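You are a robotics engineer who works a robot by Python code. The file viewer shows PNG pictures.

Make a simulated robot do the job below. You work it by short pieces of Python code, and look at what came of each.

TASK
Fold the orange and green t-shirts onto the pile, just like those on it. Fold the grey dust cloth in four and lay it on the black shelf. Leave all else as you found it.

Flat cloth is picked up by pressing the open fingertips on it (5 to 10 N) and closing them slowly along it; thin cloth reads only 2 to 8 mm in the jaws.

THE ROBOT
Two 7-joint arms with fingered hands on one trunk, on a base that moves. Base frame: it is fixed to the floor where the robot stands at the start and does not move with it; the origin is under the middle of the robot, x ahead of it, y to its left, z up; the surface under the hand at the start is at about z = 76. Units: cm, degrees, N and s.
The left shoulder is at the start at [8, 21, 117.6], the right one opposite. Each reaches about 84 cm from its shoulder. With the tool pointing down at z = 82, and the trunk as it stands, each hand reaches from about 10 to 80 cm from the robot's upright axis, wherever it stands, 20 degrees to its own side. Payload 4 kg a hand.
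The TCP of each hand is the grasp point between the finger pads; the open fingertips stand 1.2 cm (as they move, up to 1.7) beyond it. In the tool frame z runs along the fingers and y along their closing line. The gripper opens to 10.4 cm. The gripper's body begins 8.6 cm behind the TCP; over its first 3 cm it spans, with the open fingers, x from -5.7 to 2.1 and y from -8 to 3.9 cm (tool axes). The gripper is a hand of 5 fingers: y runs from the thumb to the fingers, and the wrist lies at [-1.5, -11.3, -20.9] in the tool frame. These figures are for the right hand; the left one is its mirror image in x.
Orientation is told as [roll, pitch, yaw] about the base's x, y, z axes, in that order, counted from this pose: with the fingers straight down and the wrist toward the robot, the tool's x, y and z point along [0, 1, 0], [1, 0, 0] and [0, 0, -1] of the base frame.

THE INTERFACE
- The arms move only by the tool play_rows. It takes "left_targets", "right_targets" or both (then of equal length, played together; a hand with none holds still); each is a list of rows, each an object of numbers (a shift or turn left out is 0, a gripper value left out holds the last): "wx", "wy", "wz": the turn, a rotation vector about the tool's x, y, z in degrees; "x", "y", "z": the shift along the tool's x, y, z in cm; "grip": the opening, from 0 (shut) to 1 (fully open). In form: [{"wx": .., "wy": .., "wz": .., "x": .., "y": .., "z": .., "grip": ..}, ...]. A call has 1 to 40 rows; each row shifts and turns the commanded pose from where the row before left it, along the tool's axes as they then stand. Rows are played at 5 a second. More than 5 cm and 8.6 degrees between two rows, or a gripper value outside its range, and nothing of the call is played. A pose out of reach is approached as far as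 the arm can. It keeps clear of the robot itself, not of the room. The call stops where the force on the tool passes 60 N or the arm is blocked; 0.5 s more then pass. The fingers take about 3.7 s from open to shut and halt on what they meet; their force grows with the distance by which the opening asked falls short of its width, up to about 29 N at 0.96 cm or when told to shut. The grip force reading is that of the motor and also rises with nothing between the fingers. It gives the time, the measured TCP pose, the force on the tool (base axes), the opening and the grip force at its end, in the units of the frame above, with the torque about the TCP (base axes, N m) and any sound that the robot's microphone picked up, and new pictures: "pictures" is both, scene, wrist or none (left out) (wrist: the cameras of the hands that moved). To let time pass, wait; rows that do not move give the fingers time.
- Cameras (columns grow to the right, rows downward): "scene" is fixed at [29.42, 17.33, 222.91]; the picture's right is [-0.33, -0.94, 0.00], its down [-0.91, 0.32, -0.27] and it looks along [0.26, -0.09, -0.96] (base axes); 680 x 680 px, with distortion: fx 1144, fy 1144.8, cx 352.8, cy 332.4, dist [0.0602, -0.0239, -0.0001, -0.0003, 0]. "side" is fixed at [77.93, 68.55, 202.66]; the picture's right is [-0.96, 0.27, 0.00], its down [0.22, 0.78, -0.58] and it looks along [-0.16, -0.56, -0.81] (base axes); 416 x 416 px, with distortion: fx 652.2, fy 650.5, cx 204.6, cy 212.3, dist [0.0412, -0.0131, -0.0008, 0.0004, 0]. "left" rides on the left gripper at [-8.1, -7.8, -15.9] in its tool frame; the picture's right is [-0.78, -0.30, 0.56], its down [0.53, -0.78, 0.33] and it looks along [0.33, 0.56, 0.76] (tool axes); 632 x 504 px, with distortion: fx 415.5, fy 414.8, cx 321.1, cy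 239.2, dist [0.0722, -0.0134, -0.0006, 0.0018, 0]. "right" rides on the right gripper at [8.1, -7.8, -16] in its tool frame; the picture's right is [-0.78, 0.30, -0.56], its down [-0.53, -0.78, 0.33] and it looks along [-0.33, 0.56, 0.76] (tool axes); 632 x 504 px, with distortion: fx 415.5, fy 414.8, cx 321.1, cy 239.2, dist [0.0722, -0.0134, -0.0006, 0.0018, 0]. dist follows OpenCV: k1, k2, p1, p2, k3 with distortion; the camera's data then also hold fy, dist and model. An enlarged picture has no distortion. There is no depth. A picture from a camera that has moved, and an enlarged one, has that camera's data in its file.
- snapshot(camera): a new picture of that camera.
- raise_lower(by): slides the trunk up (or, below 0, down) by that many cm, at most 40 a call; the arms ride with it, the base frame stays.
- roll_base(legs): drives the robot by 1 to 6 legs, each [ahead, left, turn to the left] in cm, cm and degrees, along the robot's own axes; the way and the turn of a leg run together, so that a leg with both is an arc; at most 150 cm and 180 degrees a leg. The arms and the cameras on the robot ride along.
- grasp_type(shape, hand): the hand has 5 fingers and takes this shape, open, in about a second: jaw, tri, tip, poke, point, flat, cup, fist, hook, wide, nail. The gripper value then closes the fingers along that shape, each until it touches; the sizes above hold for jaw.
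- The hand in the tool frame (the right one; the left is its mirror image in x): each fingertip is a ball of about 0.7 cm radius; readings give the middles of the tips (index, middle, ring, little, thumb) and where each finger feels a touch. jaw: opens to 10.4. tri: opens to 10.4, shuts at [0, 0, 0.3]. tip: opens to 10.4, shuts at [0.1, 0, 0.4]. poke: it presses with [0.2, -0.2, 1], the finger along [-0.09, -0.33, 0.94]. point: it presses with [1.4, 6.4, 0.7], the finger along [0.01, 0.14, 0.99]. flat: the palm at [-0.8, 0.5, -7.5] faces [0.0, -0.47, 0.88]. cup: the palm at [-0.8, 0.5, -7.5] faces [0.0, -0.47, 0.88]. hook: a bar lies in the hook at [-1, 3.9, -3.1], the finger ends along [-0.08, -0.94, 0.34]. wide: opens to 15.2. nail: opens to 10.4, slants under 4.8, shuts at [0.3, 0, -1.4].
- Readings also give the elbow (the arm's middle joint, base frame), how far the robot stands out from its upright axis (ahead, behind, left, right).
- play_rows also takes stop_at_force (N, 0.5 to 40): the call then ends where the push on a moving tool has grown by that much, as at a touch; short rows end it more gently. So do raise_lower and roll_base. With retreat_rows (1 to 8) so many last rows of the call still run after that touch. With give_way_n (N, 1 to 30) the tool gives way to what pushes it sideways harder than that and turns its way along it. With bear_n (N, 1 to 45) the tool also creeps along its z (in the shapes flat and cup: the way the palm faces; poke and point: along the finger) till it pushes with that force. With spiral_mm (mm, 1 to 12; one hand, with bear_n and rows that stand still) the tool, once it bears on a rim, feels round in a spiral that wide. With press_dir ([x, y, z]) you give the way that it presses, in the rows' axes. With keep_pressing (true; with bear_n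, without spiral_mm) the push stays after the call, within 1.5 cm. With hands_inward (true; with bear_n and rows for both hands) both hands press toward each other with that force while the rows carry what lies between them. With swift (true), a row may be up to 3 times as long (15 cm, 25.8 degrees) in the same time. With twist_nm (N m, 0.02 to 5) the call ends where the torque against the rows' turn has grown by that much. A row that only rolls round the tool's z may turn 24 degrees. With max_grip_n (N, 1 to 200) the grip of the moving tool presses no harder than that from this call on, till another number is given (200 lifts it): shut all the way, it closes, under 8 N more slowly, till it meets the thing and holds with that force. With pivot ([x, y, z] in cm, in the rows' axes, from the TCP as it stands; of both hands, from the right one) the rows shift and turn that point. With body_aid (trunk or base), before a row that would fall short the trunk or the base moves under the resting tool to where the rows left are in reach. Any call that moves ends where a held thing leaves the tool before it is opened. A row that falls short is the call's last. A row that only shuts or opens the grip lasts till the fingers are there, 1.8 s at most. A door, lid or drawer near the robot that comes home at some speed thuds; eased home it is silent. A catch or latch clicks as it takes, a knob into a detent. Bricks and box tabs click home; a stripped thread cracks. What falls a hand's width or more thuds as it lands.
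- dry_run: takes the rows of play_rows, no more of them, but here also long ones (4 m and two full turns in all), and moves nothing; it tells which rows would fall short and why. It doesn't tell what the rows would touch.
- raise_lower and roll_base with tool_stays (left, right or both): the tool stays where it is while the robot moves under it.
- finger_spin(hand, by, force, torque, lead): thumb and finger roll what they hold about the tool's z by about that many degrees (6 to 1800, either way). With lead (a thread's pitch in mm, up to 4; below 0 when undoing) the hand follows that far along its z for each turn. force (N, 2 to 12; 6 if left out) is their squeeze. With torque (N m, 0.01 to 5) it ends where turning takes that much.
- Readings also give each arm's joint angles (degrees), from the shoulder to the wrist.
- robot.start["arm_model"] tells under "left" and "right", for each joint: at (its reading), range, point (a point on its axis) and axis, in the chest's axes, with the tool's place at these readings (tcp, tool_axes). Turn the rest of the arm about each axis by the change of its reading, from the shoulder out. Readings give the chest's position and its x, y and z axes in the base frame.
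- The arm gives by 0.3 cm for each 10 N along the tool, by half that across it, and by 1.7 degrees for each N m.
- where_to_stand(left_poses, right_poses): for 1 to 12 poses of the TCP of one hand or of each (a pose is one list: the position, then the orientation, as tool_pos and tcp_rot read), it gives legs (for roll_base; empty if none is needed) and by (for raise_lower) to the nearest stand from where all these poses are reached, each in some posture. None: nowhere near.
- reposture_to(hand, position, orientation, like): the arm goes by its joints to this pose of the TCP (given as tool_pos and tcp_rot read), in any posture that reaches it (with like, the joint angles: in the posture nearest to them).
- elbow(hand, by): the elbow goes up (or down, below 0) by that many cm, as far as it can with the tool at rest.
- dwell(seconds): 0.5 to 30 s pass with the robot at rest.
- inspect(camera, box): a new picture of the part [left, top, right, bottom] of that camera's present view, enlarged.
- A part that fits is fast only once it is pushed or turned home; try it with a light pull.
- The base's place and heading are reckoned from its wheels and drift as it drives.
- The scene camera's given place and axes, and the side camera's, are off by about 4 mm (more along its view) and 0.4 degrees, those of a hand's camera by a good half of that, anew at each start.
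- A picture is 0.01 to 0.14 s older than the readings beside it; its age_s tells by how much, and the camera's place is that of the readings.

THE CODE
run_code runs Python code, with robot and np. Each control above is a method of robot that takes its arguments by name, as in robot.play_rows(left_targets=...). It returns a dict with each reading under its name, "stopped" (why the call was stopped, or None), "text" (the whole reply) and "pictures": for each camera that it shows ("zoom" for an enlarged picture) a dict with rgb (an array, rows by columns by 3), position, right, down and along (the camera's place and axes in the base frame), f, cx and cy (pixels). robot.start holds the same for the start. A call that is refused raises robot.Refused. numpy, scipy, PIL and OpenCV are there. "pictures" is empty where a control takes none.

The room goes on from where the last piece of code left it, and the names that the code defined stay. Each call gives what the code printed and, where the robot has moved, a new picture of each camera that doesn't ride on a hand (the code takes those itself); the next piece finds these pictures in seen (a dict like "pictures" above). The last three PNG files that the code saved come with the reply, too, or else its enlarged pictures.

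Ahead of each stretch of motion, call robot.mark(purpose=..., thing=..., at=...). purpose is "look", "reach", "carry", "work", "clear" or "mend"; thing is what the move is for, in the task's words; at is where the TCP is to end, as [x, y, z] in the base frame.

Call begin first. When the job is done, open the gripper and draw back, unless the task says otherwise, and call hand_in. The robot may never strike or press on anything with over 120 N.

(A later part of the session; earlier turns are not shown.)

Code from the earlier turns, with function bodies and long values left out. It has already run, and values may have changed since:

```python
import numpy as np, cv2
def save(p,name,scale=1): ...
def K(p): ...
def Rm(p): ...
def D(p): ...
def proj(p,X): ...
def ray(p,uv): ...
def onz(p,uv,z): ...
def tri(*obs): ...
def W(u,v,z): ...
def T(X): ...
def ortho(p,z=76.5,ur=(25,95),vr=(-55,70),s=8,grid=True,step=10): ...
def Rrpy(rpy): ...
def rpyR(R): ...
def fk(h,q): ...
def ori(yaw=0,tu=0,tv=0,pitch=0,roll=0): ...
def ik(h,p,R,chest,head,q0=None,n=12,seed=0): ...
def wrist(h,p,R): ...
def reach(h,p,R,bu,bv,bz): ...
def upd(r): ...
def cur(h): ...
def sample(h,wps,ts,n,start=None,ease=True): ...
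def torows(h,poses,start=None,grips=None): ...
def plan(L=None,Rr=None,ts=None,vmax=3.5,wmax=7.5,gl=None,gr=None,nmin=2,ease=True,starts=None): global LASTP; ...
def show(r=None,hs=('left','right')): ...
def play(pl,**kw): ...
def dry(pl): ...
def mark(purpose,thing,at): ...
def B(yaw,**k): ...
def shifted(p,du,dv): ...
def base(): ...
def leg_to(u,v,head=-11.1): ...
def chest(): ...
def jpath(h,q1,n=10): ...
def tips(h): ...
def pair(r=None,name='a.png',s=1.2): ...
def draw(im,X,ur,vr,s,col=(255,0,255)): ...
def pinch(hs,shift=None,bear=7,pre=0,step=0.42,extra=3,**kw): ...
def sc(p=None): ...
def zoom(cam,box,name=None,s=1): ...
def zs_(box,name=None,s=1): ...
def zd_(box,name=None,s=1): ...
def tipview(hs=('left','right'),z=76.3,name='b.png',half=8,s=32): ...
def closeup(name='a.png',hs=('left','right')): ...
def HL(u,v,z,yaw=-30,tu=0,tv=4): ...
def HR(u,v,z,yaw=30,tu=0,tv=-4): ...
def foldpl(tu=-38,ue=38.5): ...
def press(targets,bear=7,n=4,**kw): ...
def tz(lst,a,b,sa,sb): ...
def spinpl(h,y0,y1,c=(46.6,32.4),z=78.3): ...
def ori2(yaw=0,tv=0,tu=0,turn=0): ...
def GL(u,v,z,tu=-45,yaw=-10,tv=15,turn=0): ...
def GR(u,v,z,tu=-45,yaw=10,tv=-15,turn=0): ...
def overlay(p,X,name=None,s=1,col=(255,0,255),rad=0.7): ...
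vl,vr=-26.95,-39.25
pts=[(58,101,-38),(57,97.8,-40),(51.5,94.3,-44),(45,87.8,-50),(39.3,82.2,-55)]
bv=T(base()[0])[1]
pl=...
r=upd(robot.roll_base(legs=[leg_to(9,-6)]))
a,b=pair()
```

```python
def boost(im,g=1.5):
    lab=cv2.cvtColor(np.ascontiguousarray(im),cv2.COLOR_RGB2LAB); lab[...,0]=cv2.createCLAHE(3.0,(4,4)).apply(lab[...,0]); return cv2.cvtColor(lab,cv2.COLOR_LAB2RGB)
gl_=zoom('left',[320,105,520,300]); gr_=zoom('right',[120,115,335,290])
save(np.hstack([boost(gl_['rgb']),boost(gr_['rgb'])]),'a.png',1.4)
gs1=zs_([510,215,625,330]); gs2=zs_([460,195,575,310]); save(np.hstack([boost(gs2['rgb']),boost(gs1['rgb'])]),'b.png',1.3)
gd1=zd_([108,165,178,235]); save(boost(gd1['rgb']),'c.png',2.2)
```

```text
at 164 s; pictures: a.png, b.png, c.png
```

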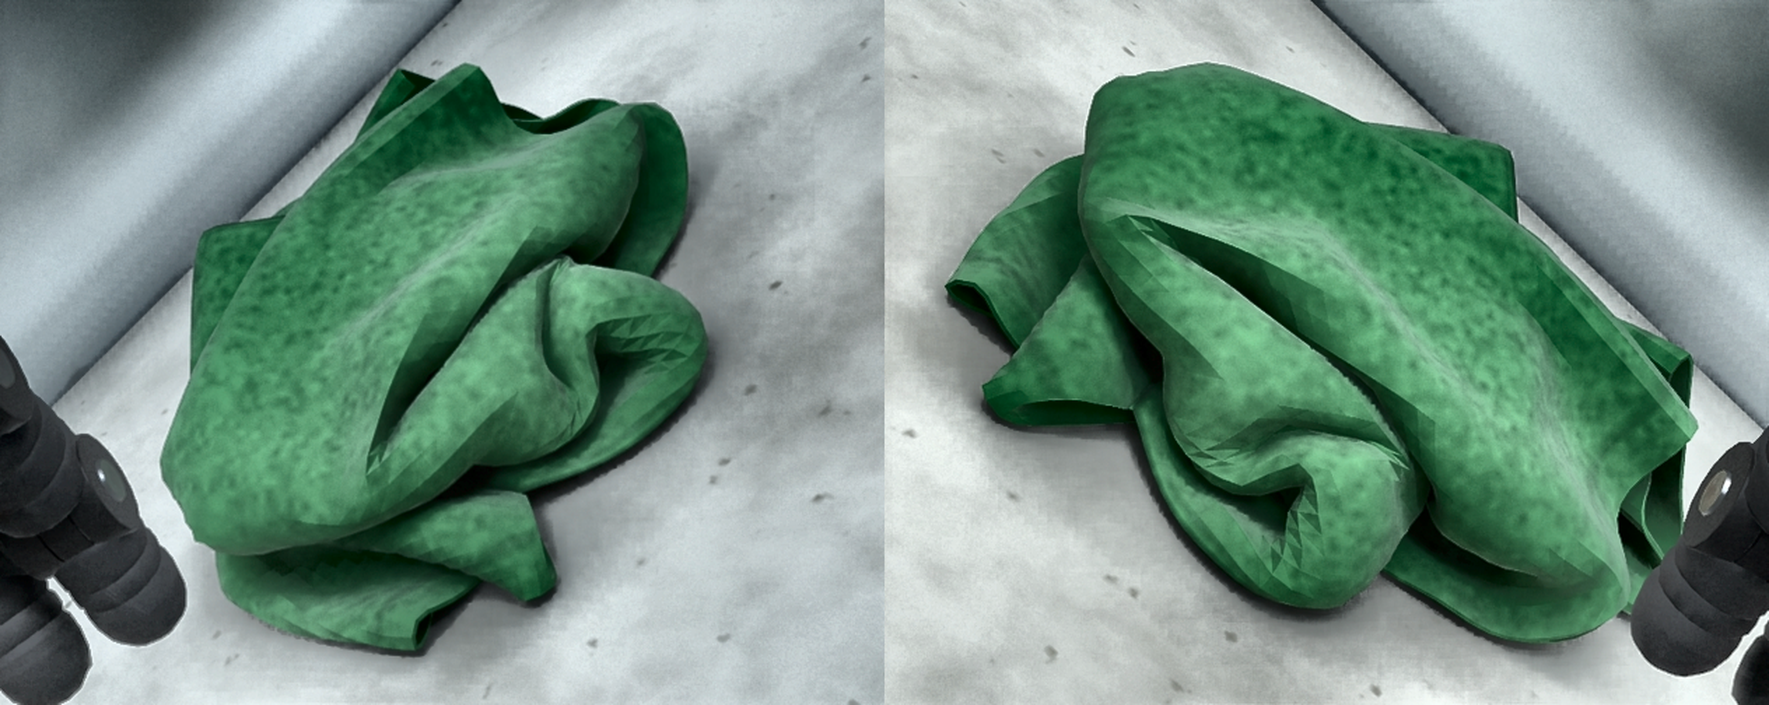

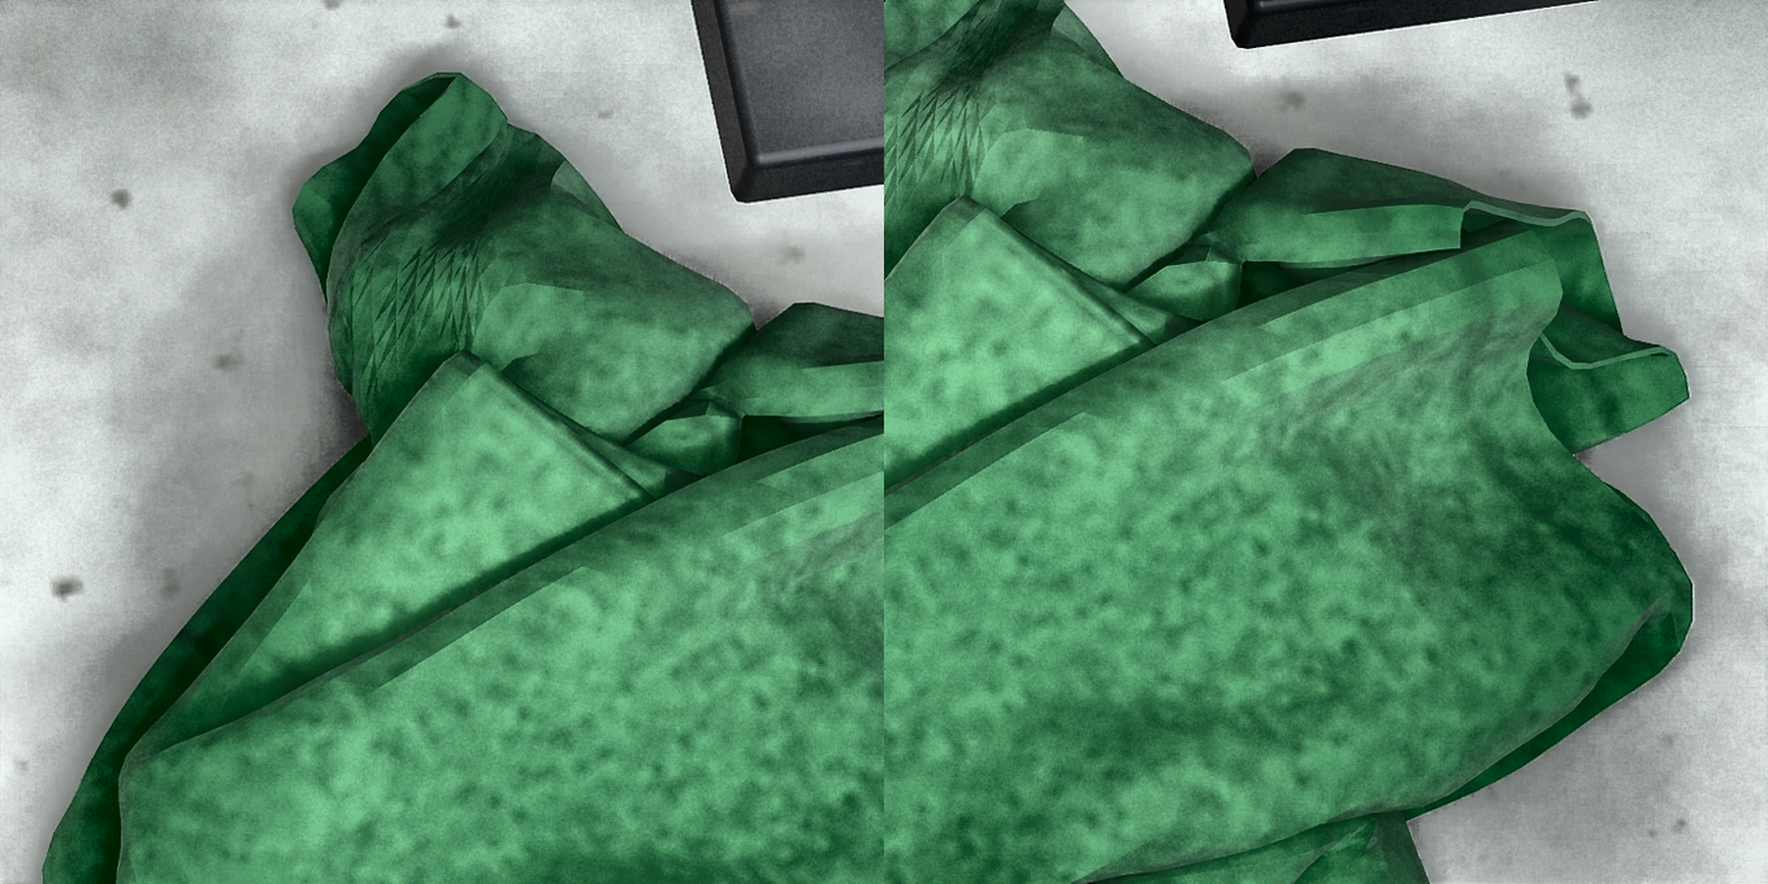

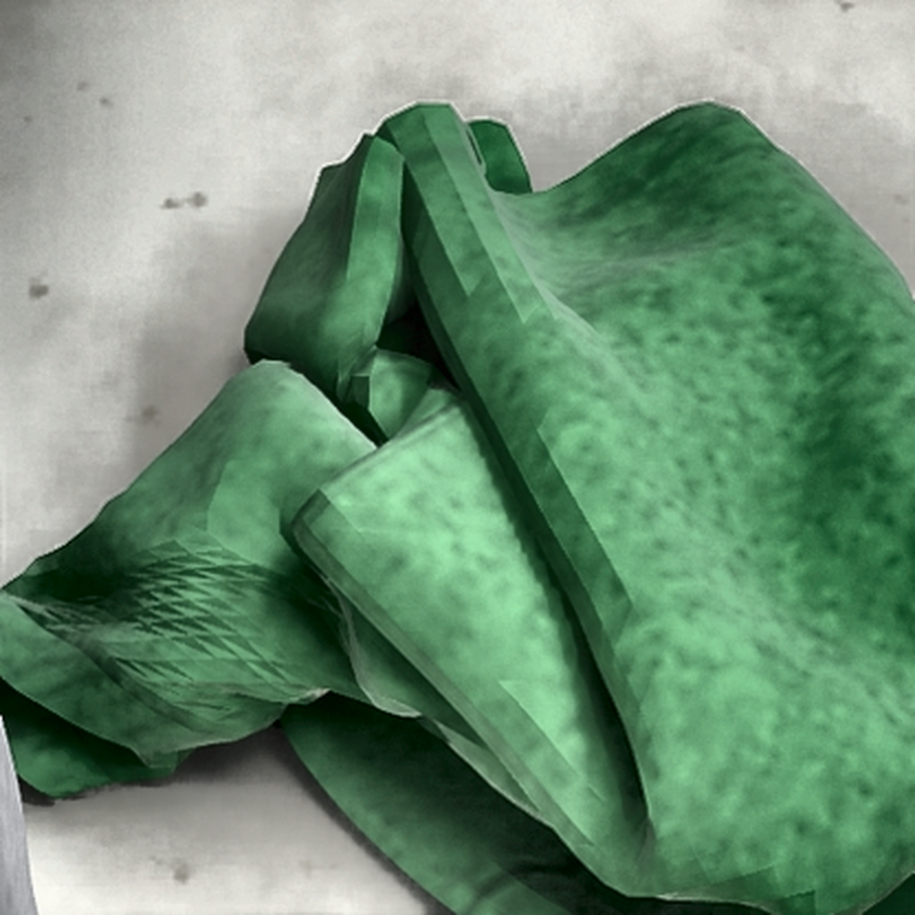

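```python
g1=zoom('left',[345,215,465,300]); g2=zoom('right',[125,140,235,228])
save(np.hstack([g1['rgb'],g2['rgb']]),'a.png',1.4)
g3=zs_([455,270,568,383]); save(np.clip(g3['rgb']*1.35,0,255).astype(np.uint8),'b.png',1.4)
g4=zd_([125,190,205,255]); save(np.clip(g4['rgb']*1.35,0,255).astype(np.uint8),'c.png',2.2)
```

```text
at 164 s; pictures: a.png, b.png, c.png
```

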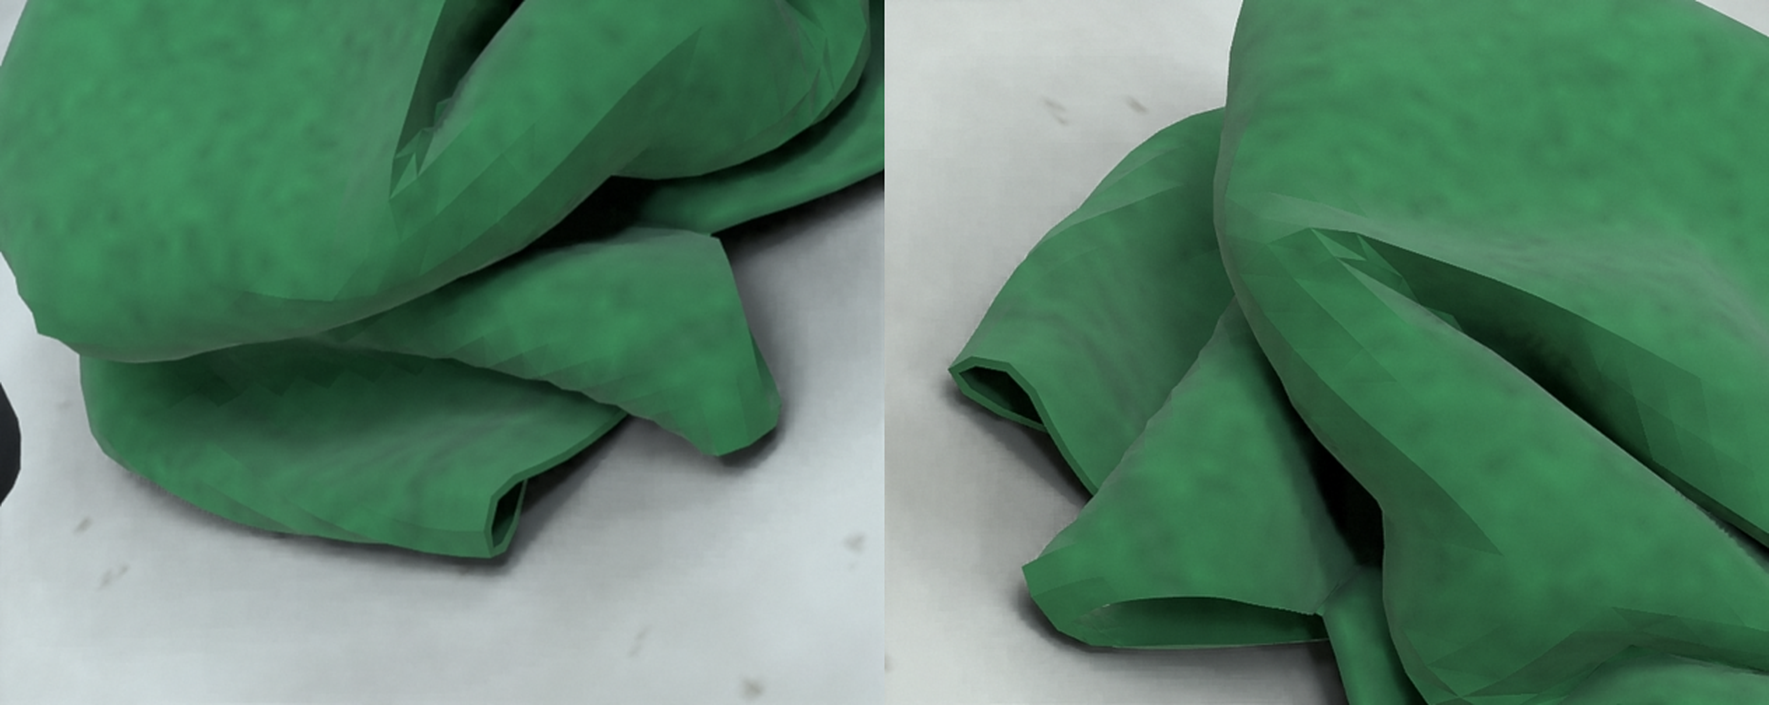

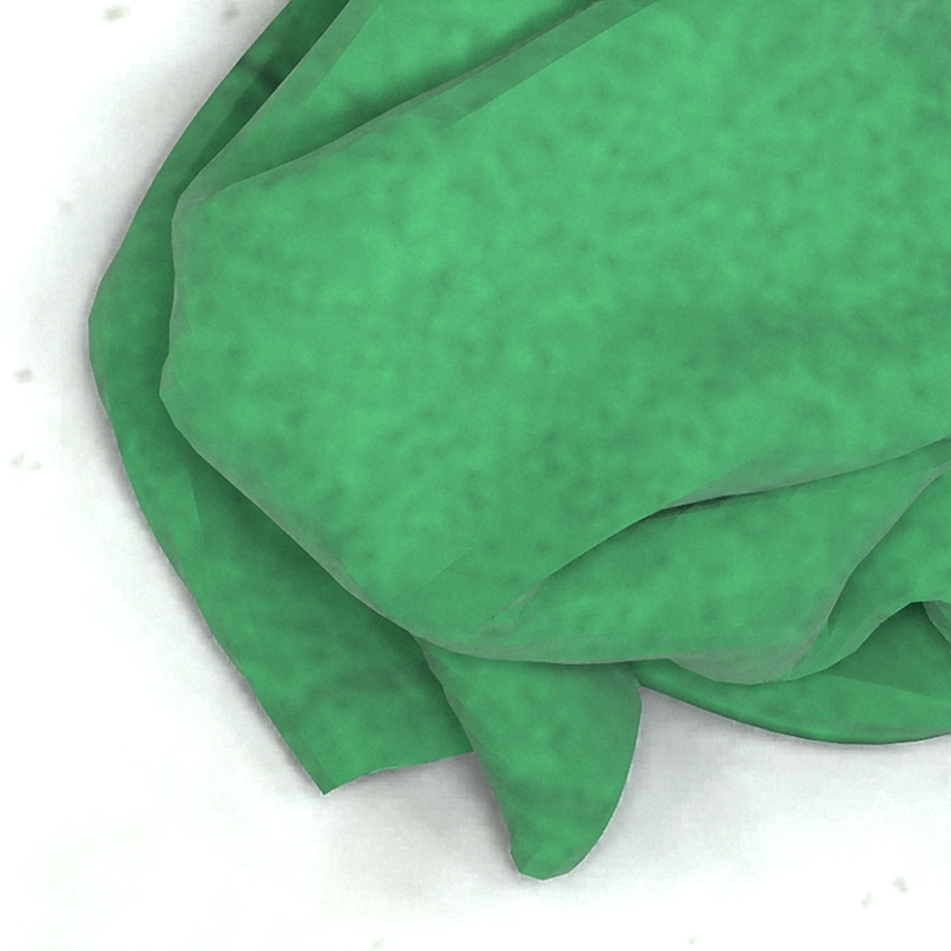

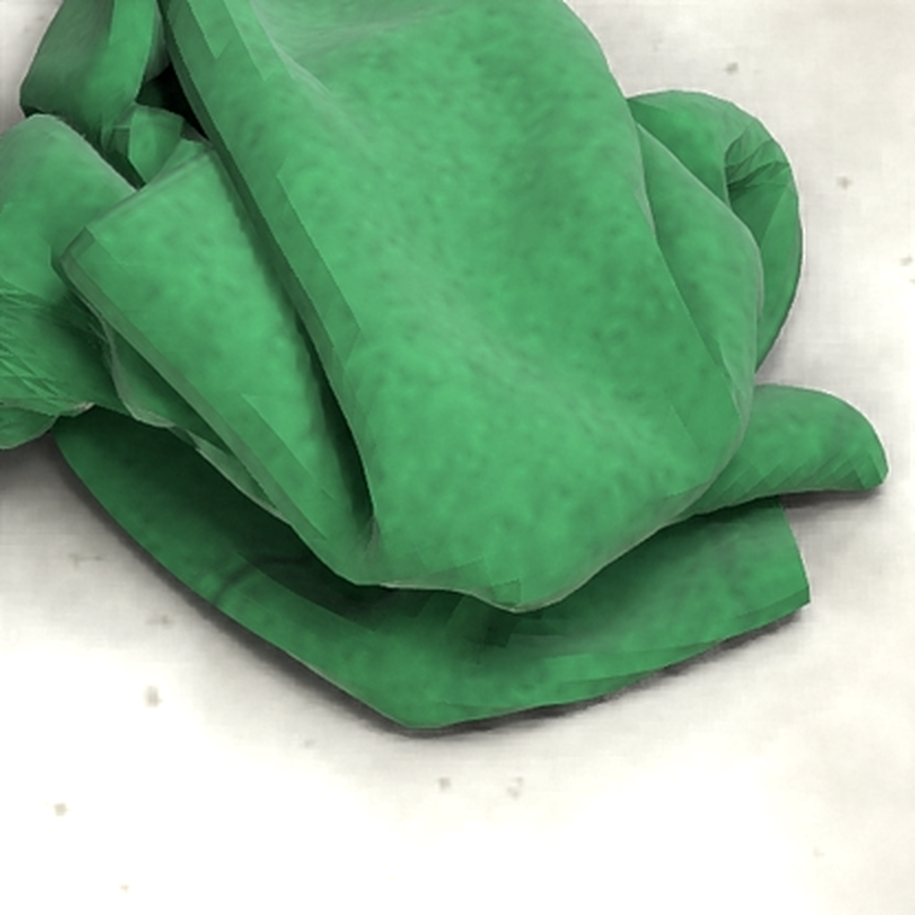

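```python
def tri_z(nm,*obs):
    X,e=tri(*[(p,np.array(uv)/s) for p,uv,s in obs]); print(nm,T(X),e); return X
tri_z('tip hands',(g1,(492,556),1.4),(g2,(950-885,372),1.4))
tri_z('tip fixed',(g3,(324,794),1.4),(g4,(809,602),2.2))
tri_z('tip all',(g1,(492,556),1.4),(g2,(950-885,372),1.4),(g3,(324,794),1.4),(g4,(809,602),2.2))
tri_z('2nd',(g1,(718,455),1.4),(g2,(1023-885,568),1.4))
tri_z('2nd fixed',(g3,(520,872),1.4),(g4,(886,478),2.2))
tri_z('overhang',(g3,(162,392),1.4),(g4,(520,610),2.2))
tri_z('overhang2',(g3,(178,200),1.4),(g4,(362,583),2.2))
print(T(onz(g3,np.array([(330,575),(415,635)])/1.4,81)))
save(np.hstack([ortho(p,76.8,(52,84),(-22,8),20,step=2) for p in (sc(),a,b)]),'a.png')
```

```text
tip hands [58.84 -1.64 76.62] [0.33, 0.33]
tip fixed [58.94 -1.04 76.66] [0.0, 0.0]
tip all [59.03 -1.39 76.35] [0.36, 0.44, 0.3, 0.16]
2nd [57.18 -4.4  76.67] [0.33, 0.33]
2nd fixed [57.18 -3.78 76.95] [0.01, 0.01]
overhang [64.8   0.85 79.92] [0.05, 0.05]
overhang2 [67.85  0.05 80.  ] [0.01, 0.01]
[[61.31 -1.04 81.  ]
 [60.19 -2.15 81.  ]]
at 164 s; pictures: a.png
```

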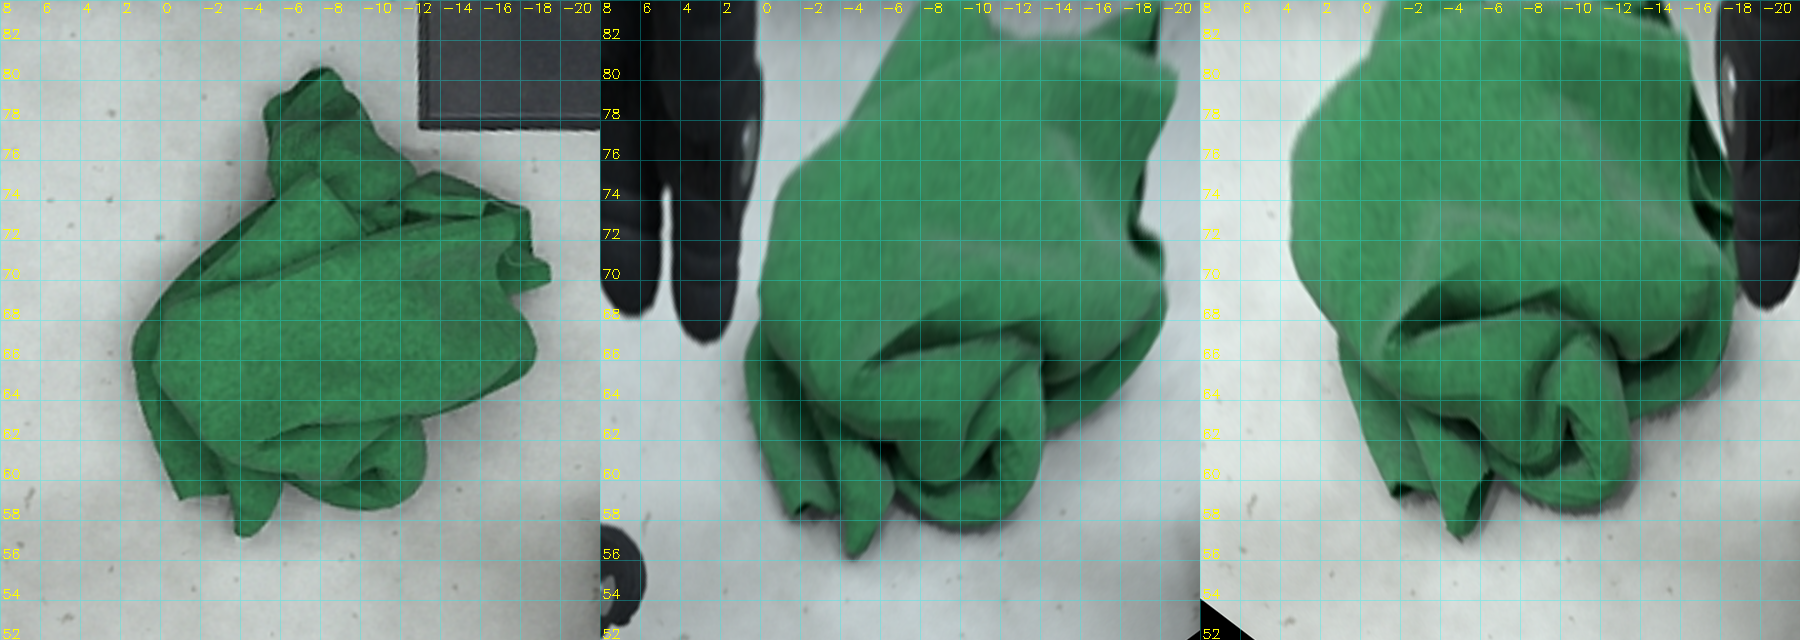

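```python
OFF=(-0.7,-0.55); OFFD=(-0.1,0.05)
def go(pl,purpose,thing,**kw):
    r=dry(pl)
    if 'every row' not in r['text']: raise RuntimeError('not in reach')
    h='right' if 'right_targets' in pl else 'left'
    hs=[k.split('_')[0] for k in pl]
    h=max(hs,key=lambda h:np.linalg.norm(LASTP[h][-1][0]-cur(h)[0]))
    mark(purpose,thing,LASTP[h][-1][0])
    r=play(pl,**kw)
    if r['stopped']: raise RuntimeError(r['stopped'])
    return r
def dry(pl,full=False):
    n=len(next(iter(pl.values())))
    if n>40:
        q={}
        for a,b in pl.items():
            h=a.split('_')[0]; ps=LASTP[h]; idx=np.unique(np.linspace(0,len(ps)-1,40).round().astype(int))
            q[a]=torows(h,[ps[i] for i in idx])
        pl=q
    r=robot.dry_run(**pl); print(n,'rows:',' | '.join(l for l in r['text'].split('\n') if full or 'fingertips' not in l)); return r
pl=plan(L=[(W(51,1.5,84),ori(-17,tu=-14)),(W(56,0,80),ori(-15,tu=-8)),(W(59.9,-1.35,79.2),ori(-15,tu=-3))],vmax=3,gl=0.25)
r=go(pl,'reach','green t-shirt'); zoom('left',[200,150,560,440],'a.png',1.4); tipview(('left',),76.8)
```

```text
10 rows: every row is in reach
stopped: None t 166.6
left uvz [59.96 -1.42 79.16] y [ 0.97 -0.26  0.05] z [ 0.05 -0.   -1.  ] F [-0.8, 1.1, -1.8] w 2.57 gf 0.1 elb [23. 14. 88.] q [-11.  15. -13.  94.  -3. -69.   9.]
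at 167 s; pictures: scene, side, a.png, b.png
```

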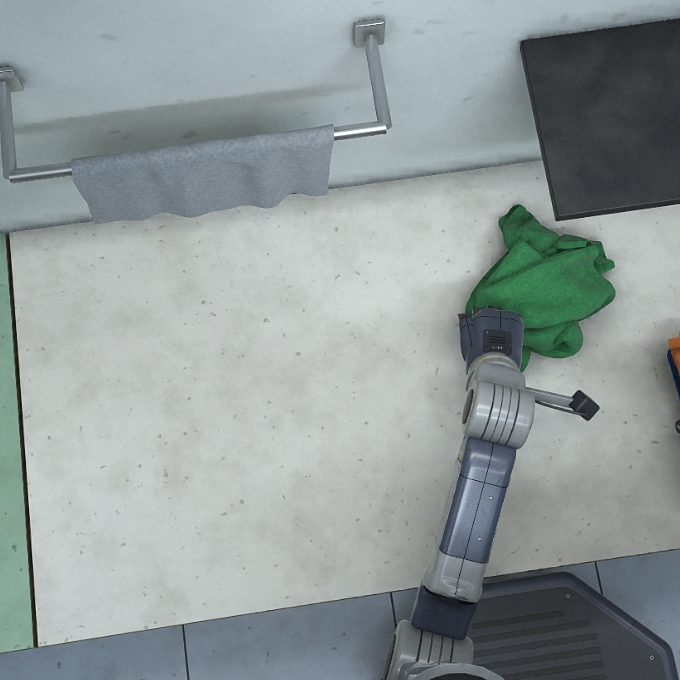

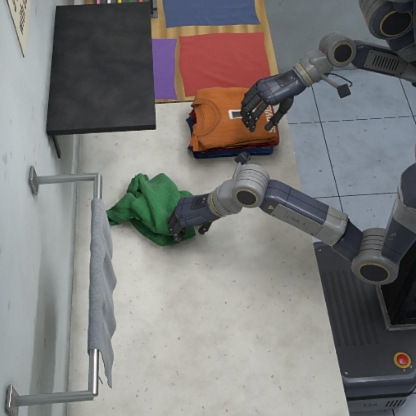

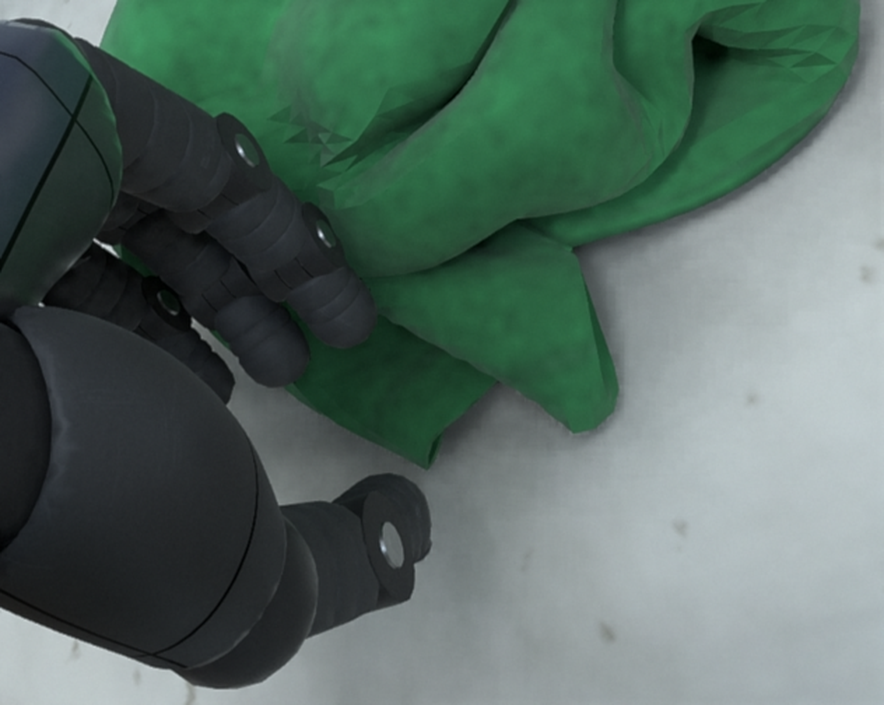

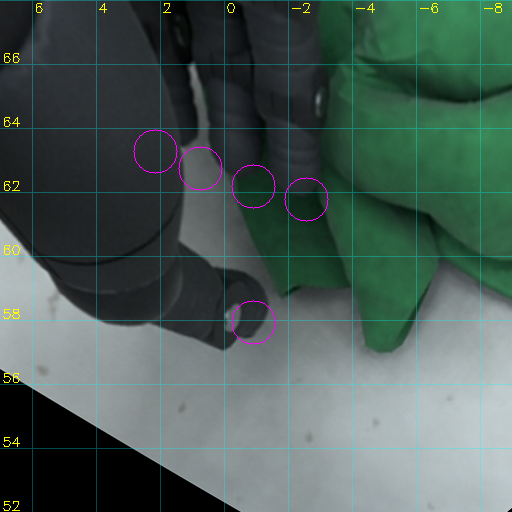

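```python
pl=plan(L=[(W(60.4,-2.0,78.3),ori(10,tu=-1))],vmax=1.5)
r=go(pl,'work','green t-shirt')
press({'left':W(60.4,-2.0,78.0)},bear=7,max_grip_n=14)
r=pinch(['left'],{'left':0.3},max_grip_n=14); zoom('left',[200,150,560,440],'a.png',1.4);
```

```text
4 rows: every row is in reach
stopped: None t 167.9
left uvz [60.37 -2.02 78.31] y [0.98 0.18 0.02] z [ 0.02 -0.   -1.  ] F [-0.7, 1.4, -0.1] w 2.56 gf 0.0 elb [25. 13. 89.] q [-19.  19. -13.  88. -21. -77.  42.]
stopped: None t 169.1
left uvz [60.5  -2.   77.27] y [0.98 0.17 0.03] z [ 0.03 -0.   -1.  ] F [-1.2, 1.7, 7.2] w 2.65 gf 0.0 elb [24. 13. 88.] q [-19.  18. -13.  87. -21. -75.  42.]
stopped: None t 171.7
left uvz [60.83 -1.99 77.16] y [0.98 0.17 0.03] z [ 0.03 -0.   -1.  ] F [-1.1, 1.8, 6.8] w 0.85 gf 14.2 elb [25. 13. 88.] q [-18.  18. -13.  86. -21. -74.  42.]
left [[-0.55, 0.94, 0.26], [1.1, 0.75, 0.16], [2.8, 0.45, 0.03], [4.31, 0.69, -1.18], [-0.11, -0.52, 0.01]] {}
at 172 s; pictures: scene, side, a.png
```

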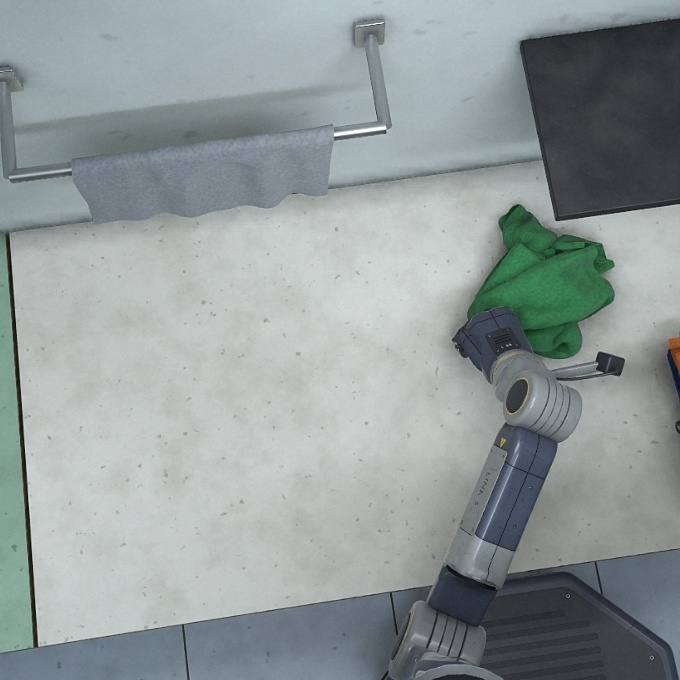

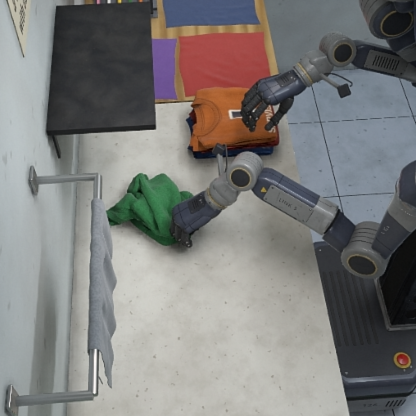

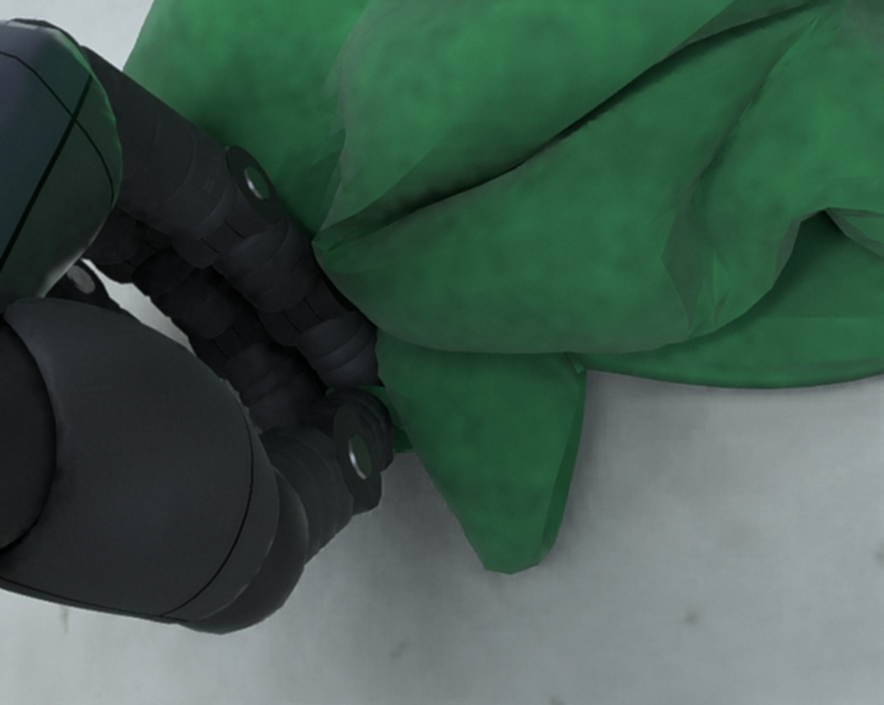

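```python
pl=plan(L=[(W(56.5,0.5,79),ori(0,tu=-6)),(W(50,9,86),ori(-20,tu=-15))],vmax=2.5)
r=go(pl,'work','green t-shirt'); zoom('left',[200,100,632,504],'a.png',1.4); zs_([380,190,640,450],'b.png',1.3);
```

```text
9 rows: every row is in reach
stopped: None t 174.0
left uvz [49.92  9.04 85.71] y [ 0.91 -0.34  0.24] z [ 0.25  0.   -0.97] F [0.5, -0.6, -1.5] w 0.77 gf 14.2 elb [ 9. 15. 89.] q [ -5. -13.   3. 128.  12. -66. -20.]
at 174 s; pictures: scene, side, a.png, b.png
```

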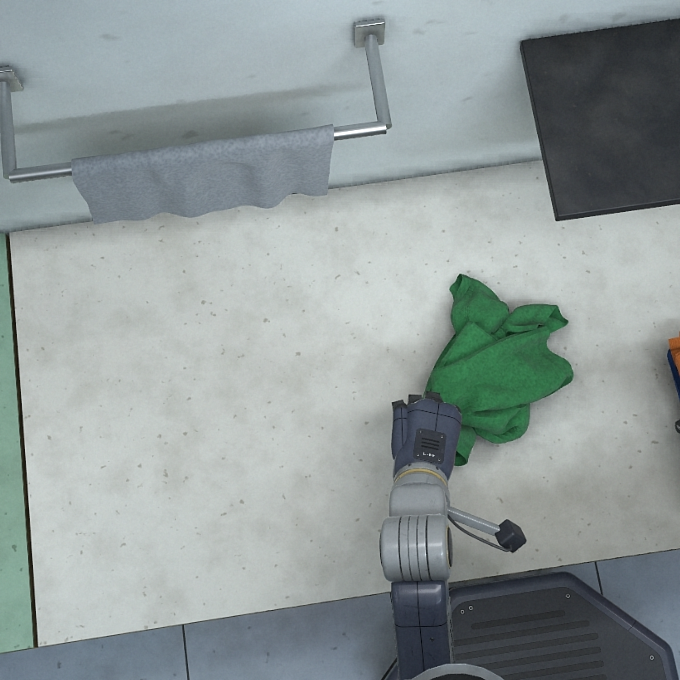

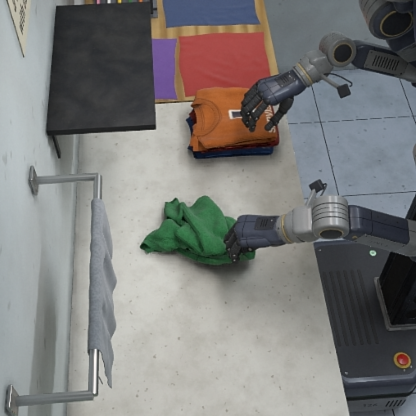

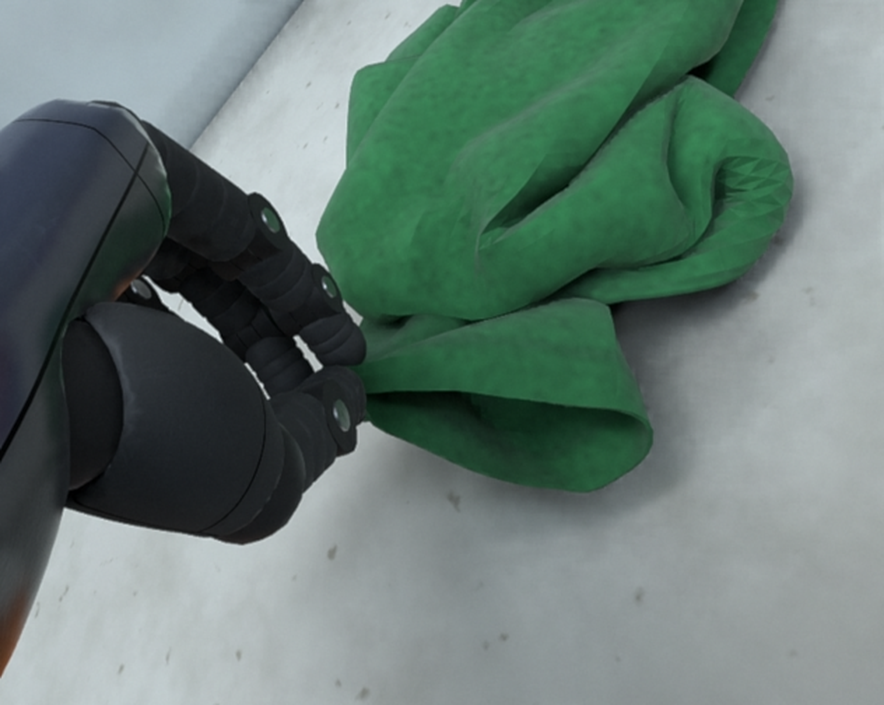

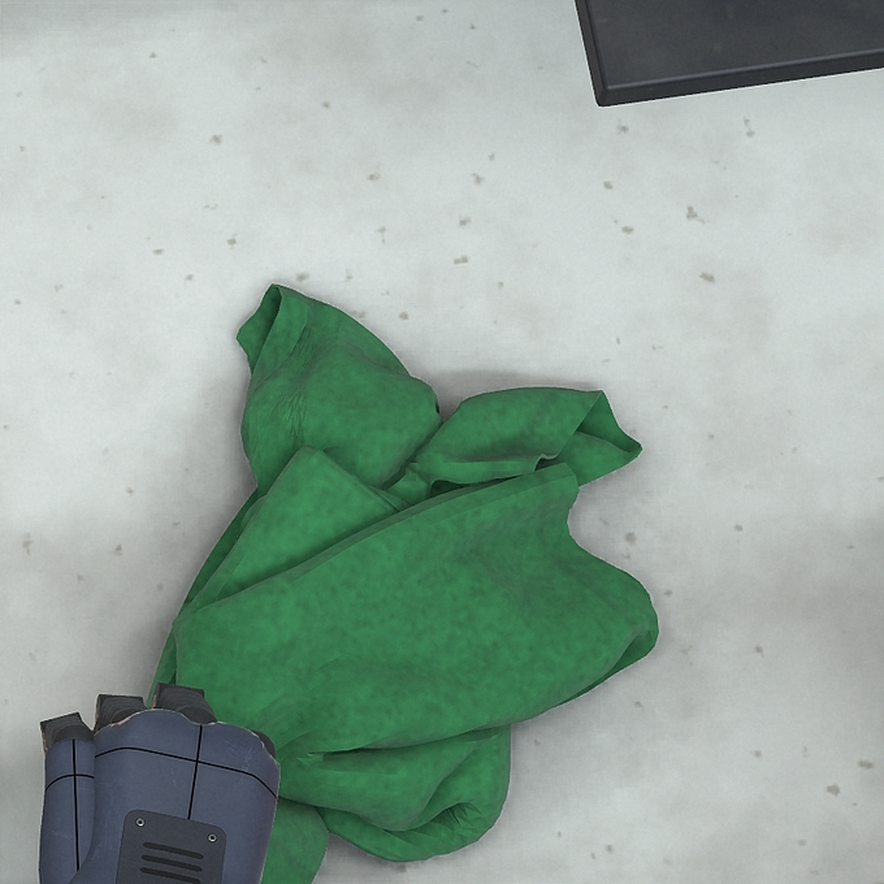

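```python
g3=zs_([440,255,585,400]); save(np.clip(g3['rgb']*1.3,0,255).astype(np.uint8),'b.png',1.4)
g4=zd_([135,185,215,265]); save(np.clip(g4['rgb']*1.3,0,255).astype(np.uint8),'c.png',2.2)
pr=robot.snapshot(camera='right')['pictures']['right']; uv=proj(pr,W(62,-7,78))[0]; print(uv)
g2=zoom('right',[max(0,uv[0]-130),uv[1]-110,uv[0]+130,uv[1]+100],'a.png',1.5)
```

```text
[196.81 207.95]
at 175 s; pictures: b.png, c.png, a.png
```

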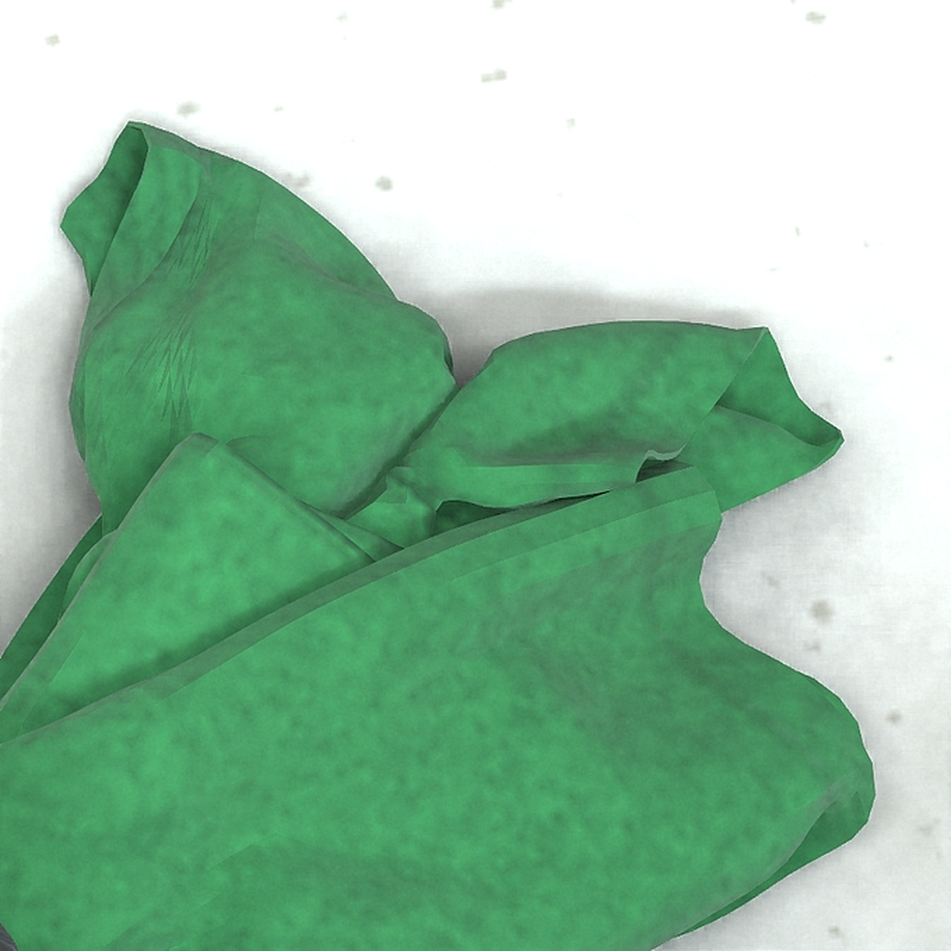

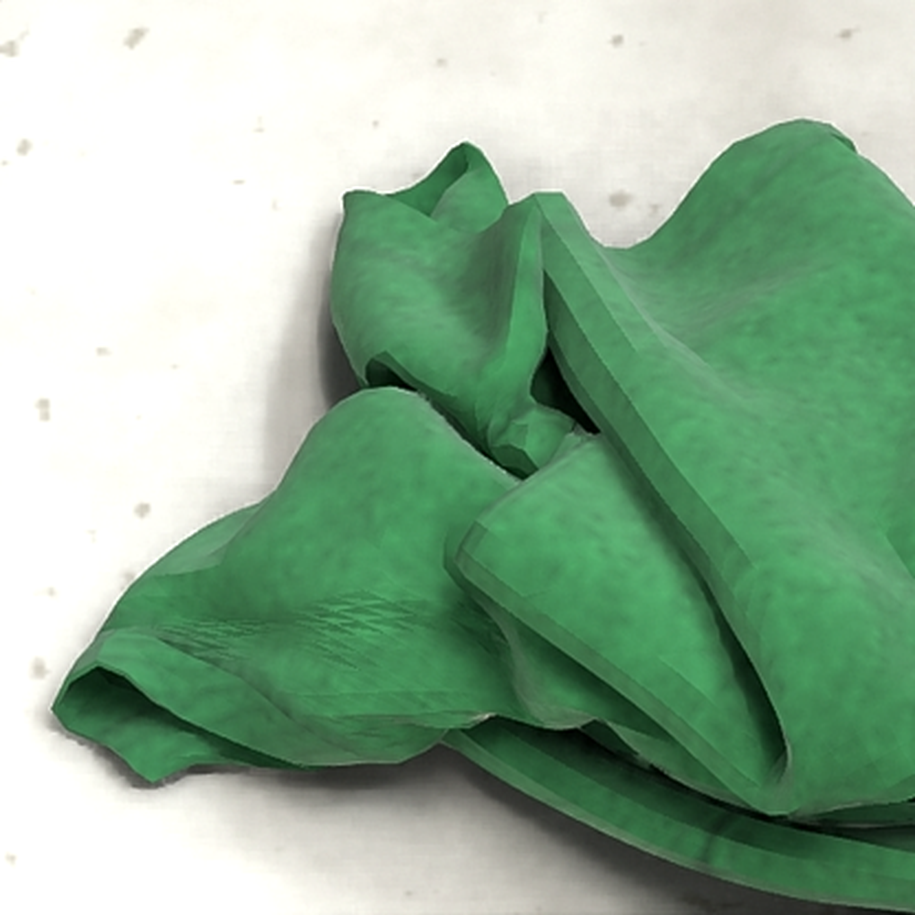

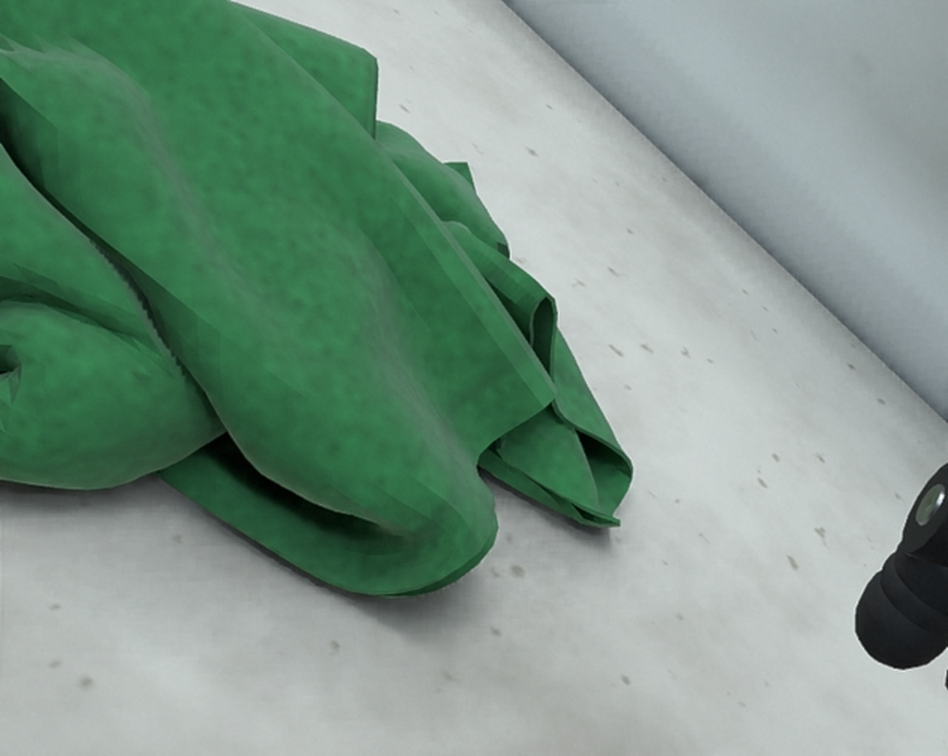

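```python
tri_z('A',(g3,(765,328),1.4),(g4,(345,193),2.2),(g2,(632,468),1.5))
tri_z('B',(g3,(843,437),1.4),(g4,(467,143),2.2),(g2,(620,523),1.5))
tri_z('C',(g3,(645,455),1.4),(g2,(548,295),1.5))
tri_z('panel corner',(g3,(705,480),1.4),(g4,(548,195),2.2),(g2,(555,400),1.5))
tri_z('collar',(g3,(135,123),1.4),(g4,(95,663),2.2))
save(ortho(sc(),77.2,(46,76),(-20,10),28,step=2),'a.png')
```

```text
A [ 65.48 -11.12  77.64] [0.09, 0.09, 0.08]
B [ 62.92 -12.24  77.68] [0.04, 0.11, 0.12]
C [61.85 -7.22 82.35] [0.05, 0.05]
panel corner [61.56 -8.88 80.17] [0.22, 0.27, 0.18]
collar [71.04  0.94 78.77] [0.15, 0.15]
at 175 s; pictures: a.png
```

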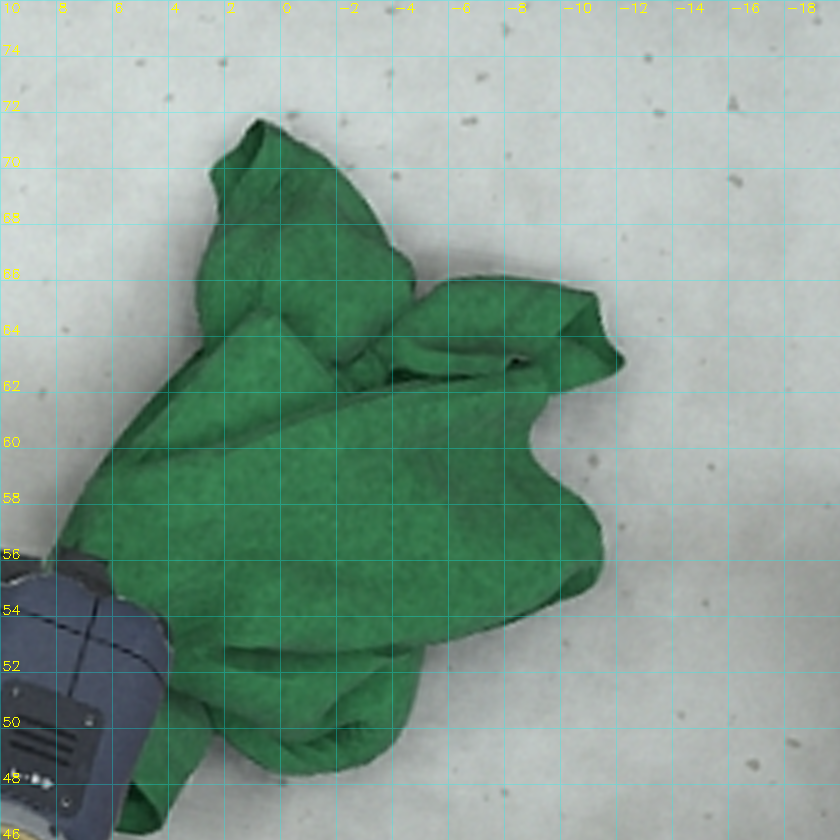

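```python
pl=plan(Rr=[(W(55,-15,89),ori(15,tu=-12)),(W(63,-11.2,83),ori(15,tu=-3)),(W(63.9,-10.7,78.3),ori(15))],vmax=3,gr=0.42)
r=go(pl,'reach','green t-shirt'); zoom('right',[70,150,430,440],'a.png',1.4); tipview(('right',),77.2)
```

```text
14 rows: every row is in reach
stopped: None t 178.4
right uvz [ 63.86 -10.71  78.36] y [0.97 0.26 0.  ] z [-0.  0. -1.] F [0.6, 0.2, 0.4] w 4.12 gf 0.0 elb [ 27. -26.  89.] q [-10.  22. -11.  84.  -0. -69.   7.]
at 179 s; pictures: scene, side, a.png, b.png
```

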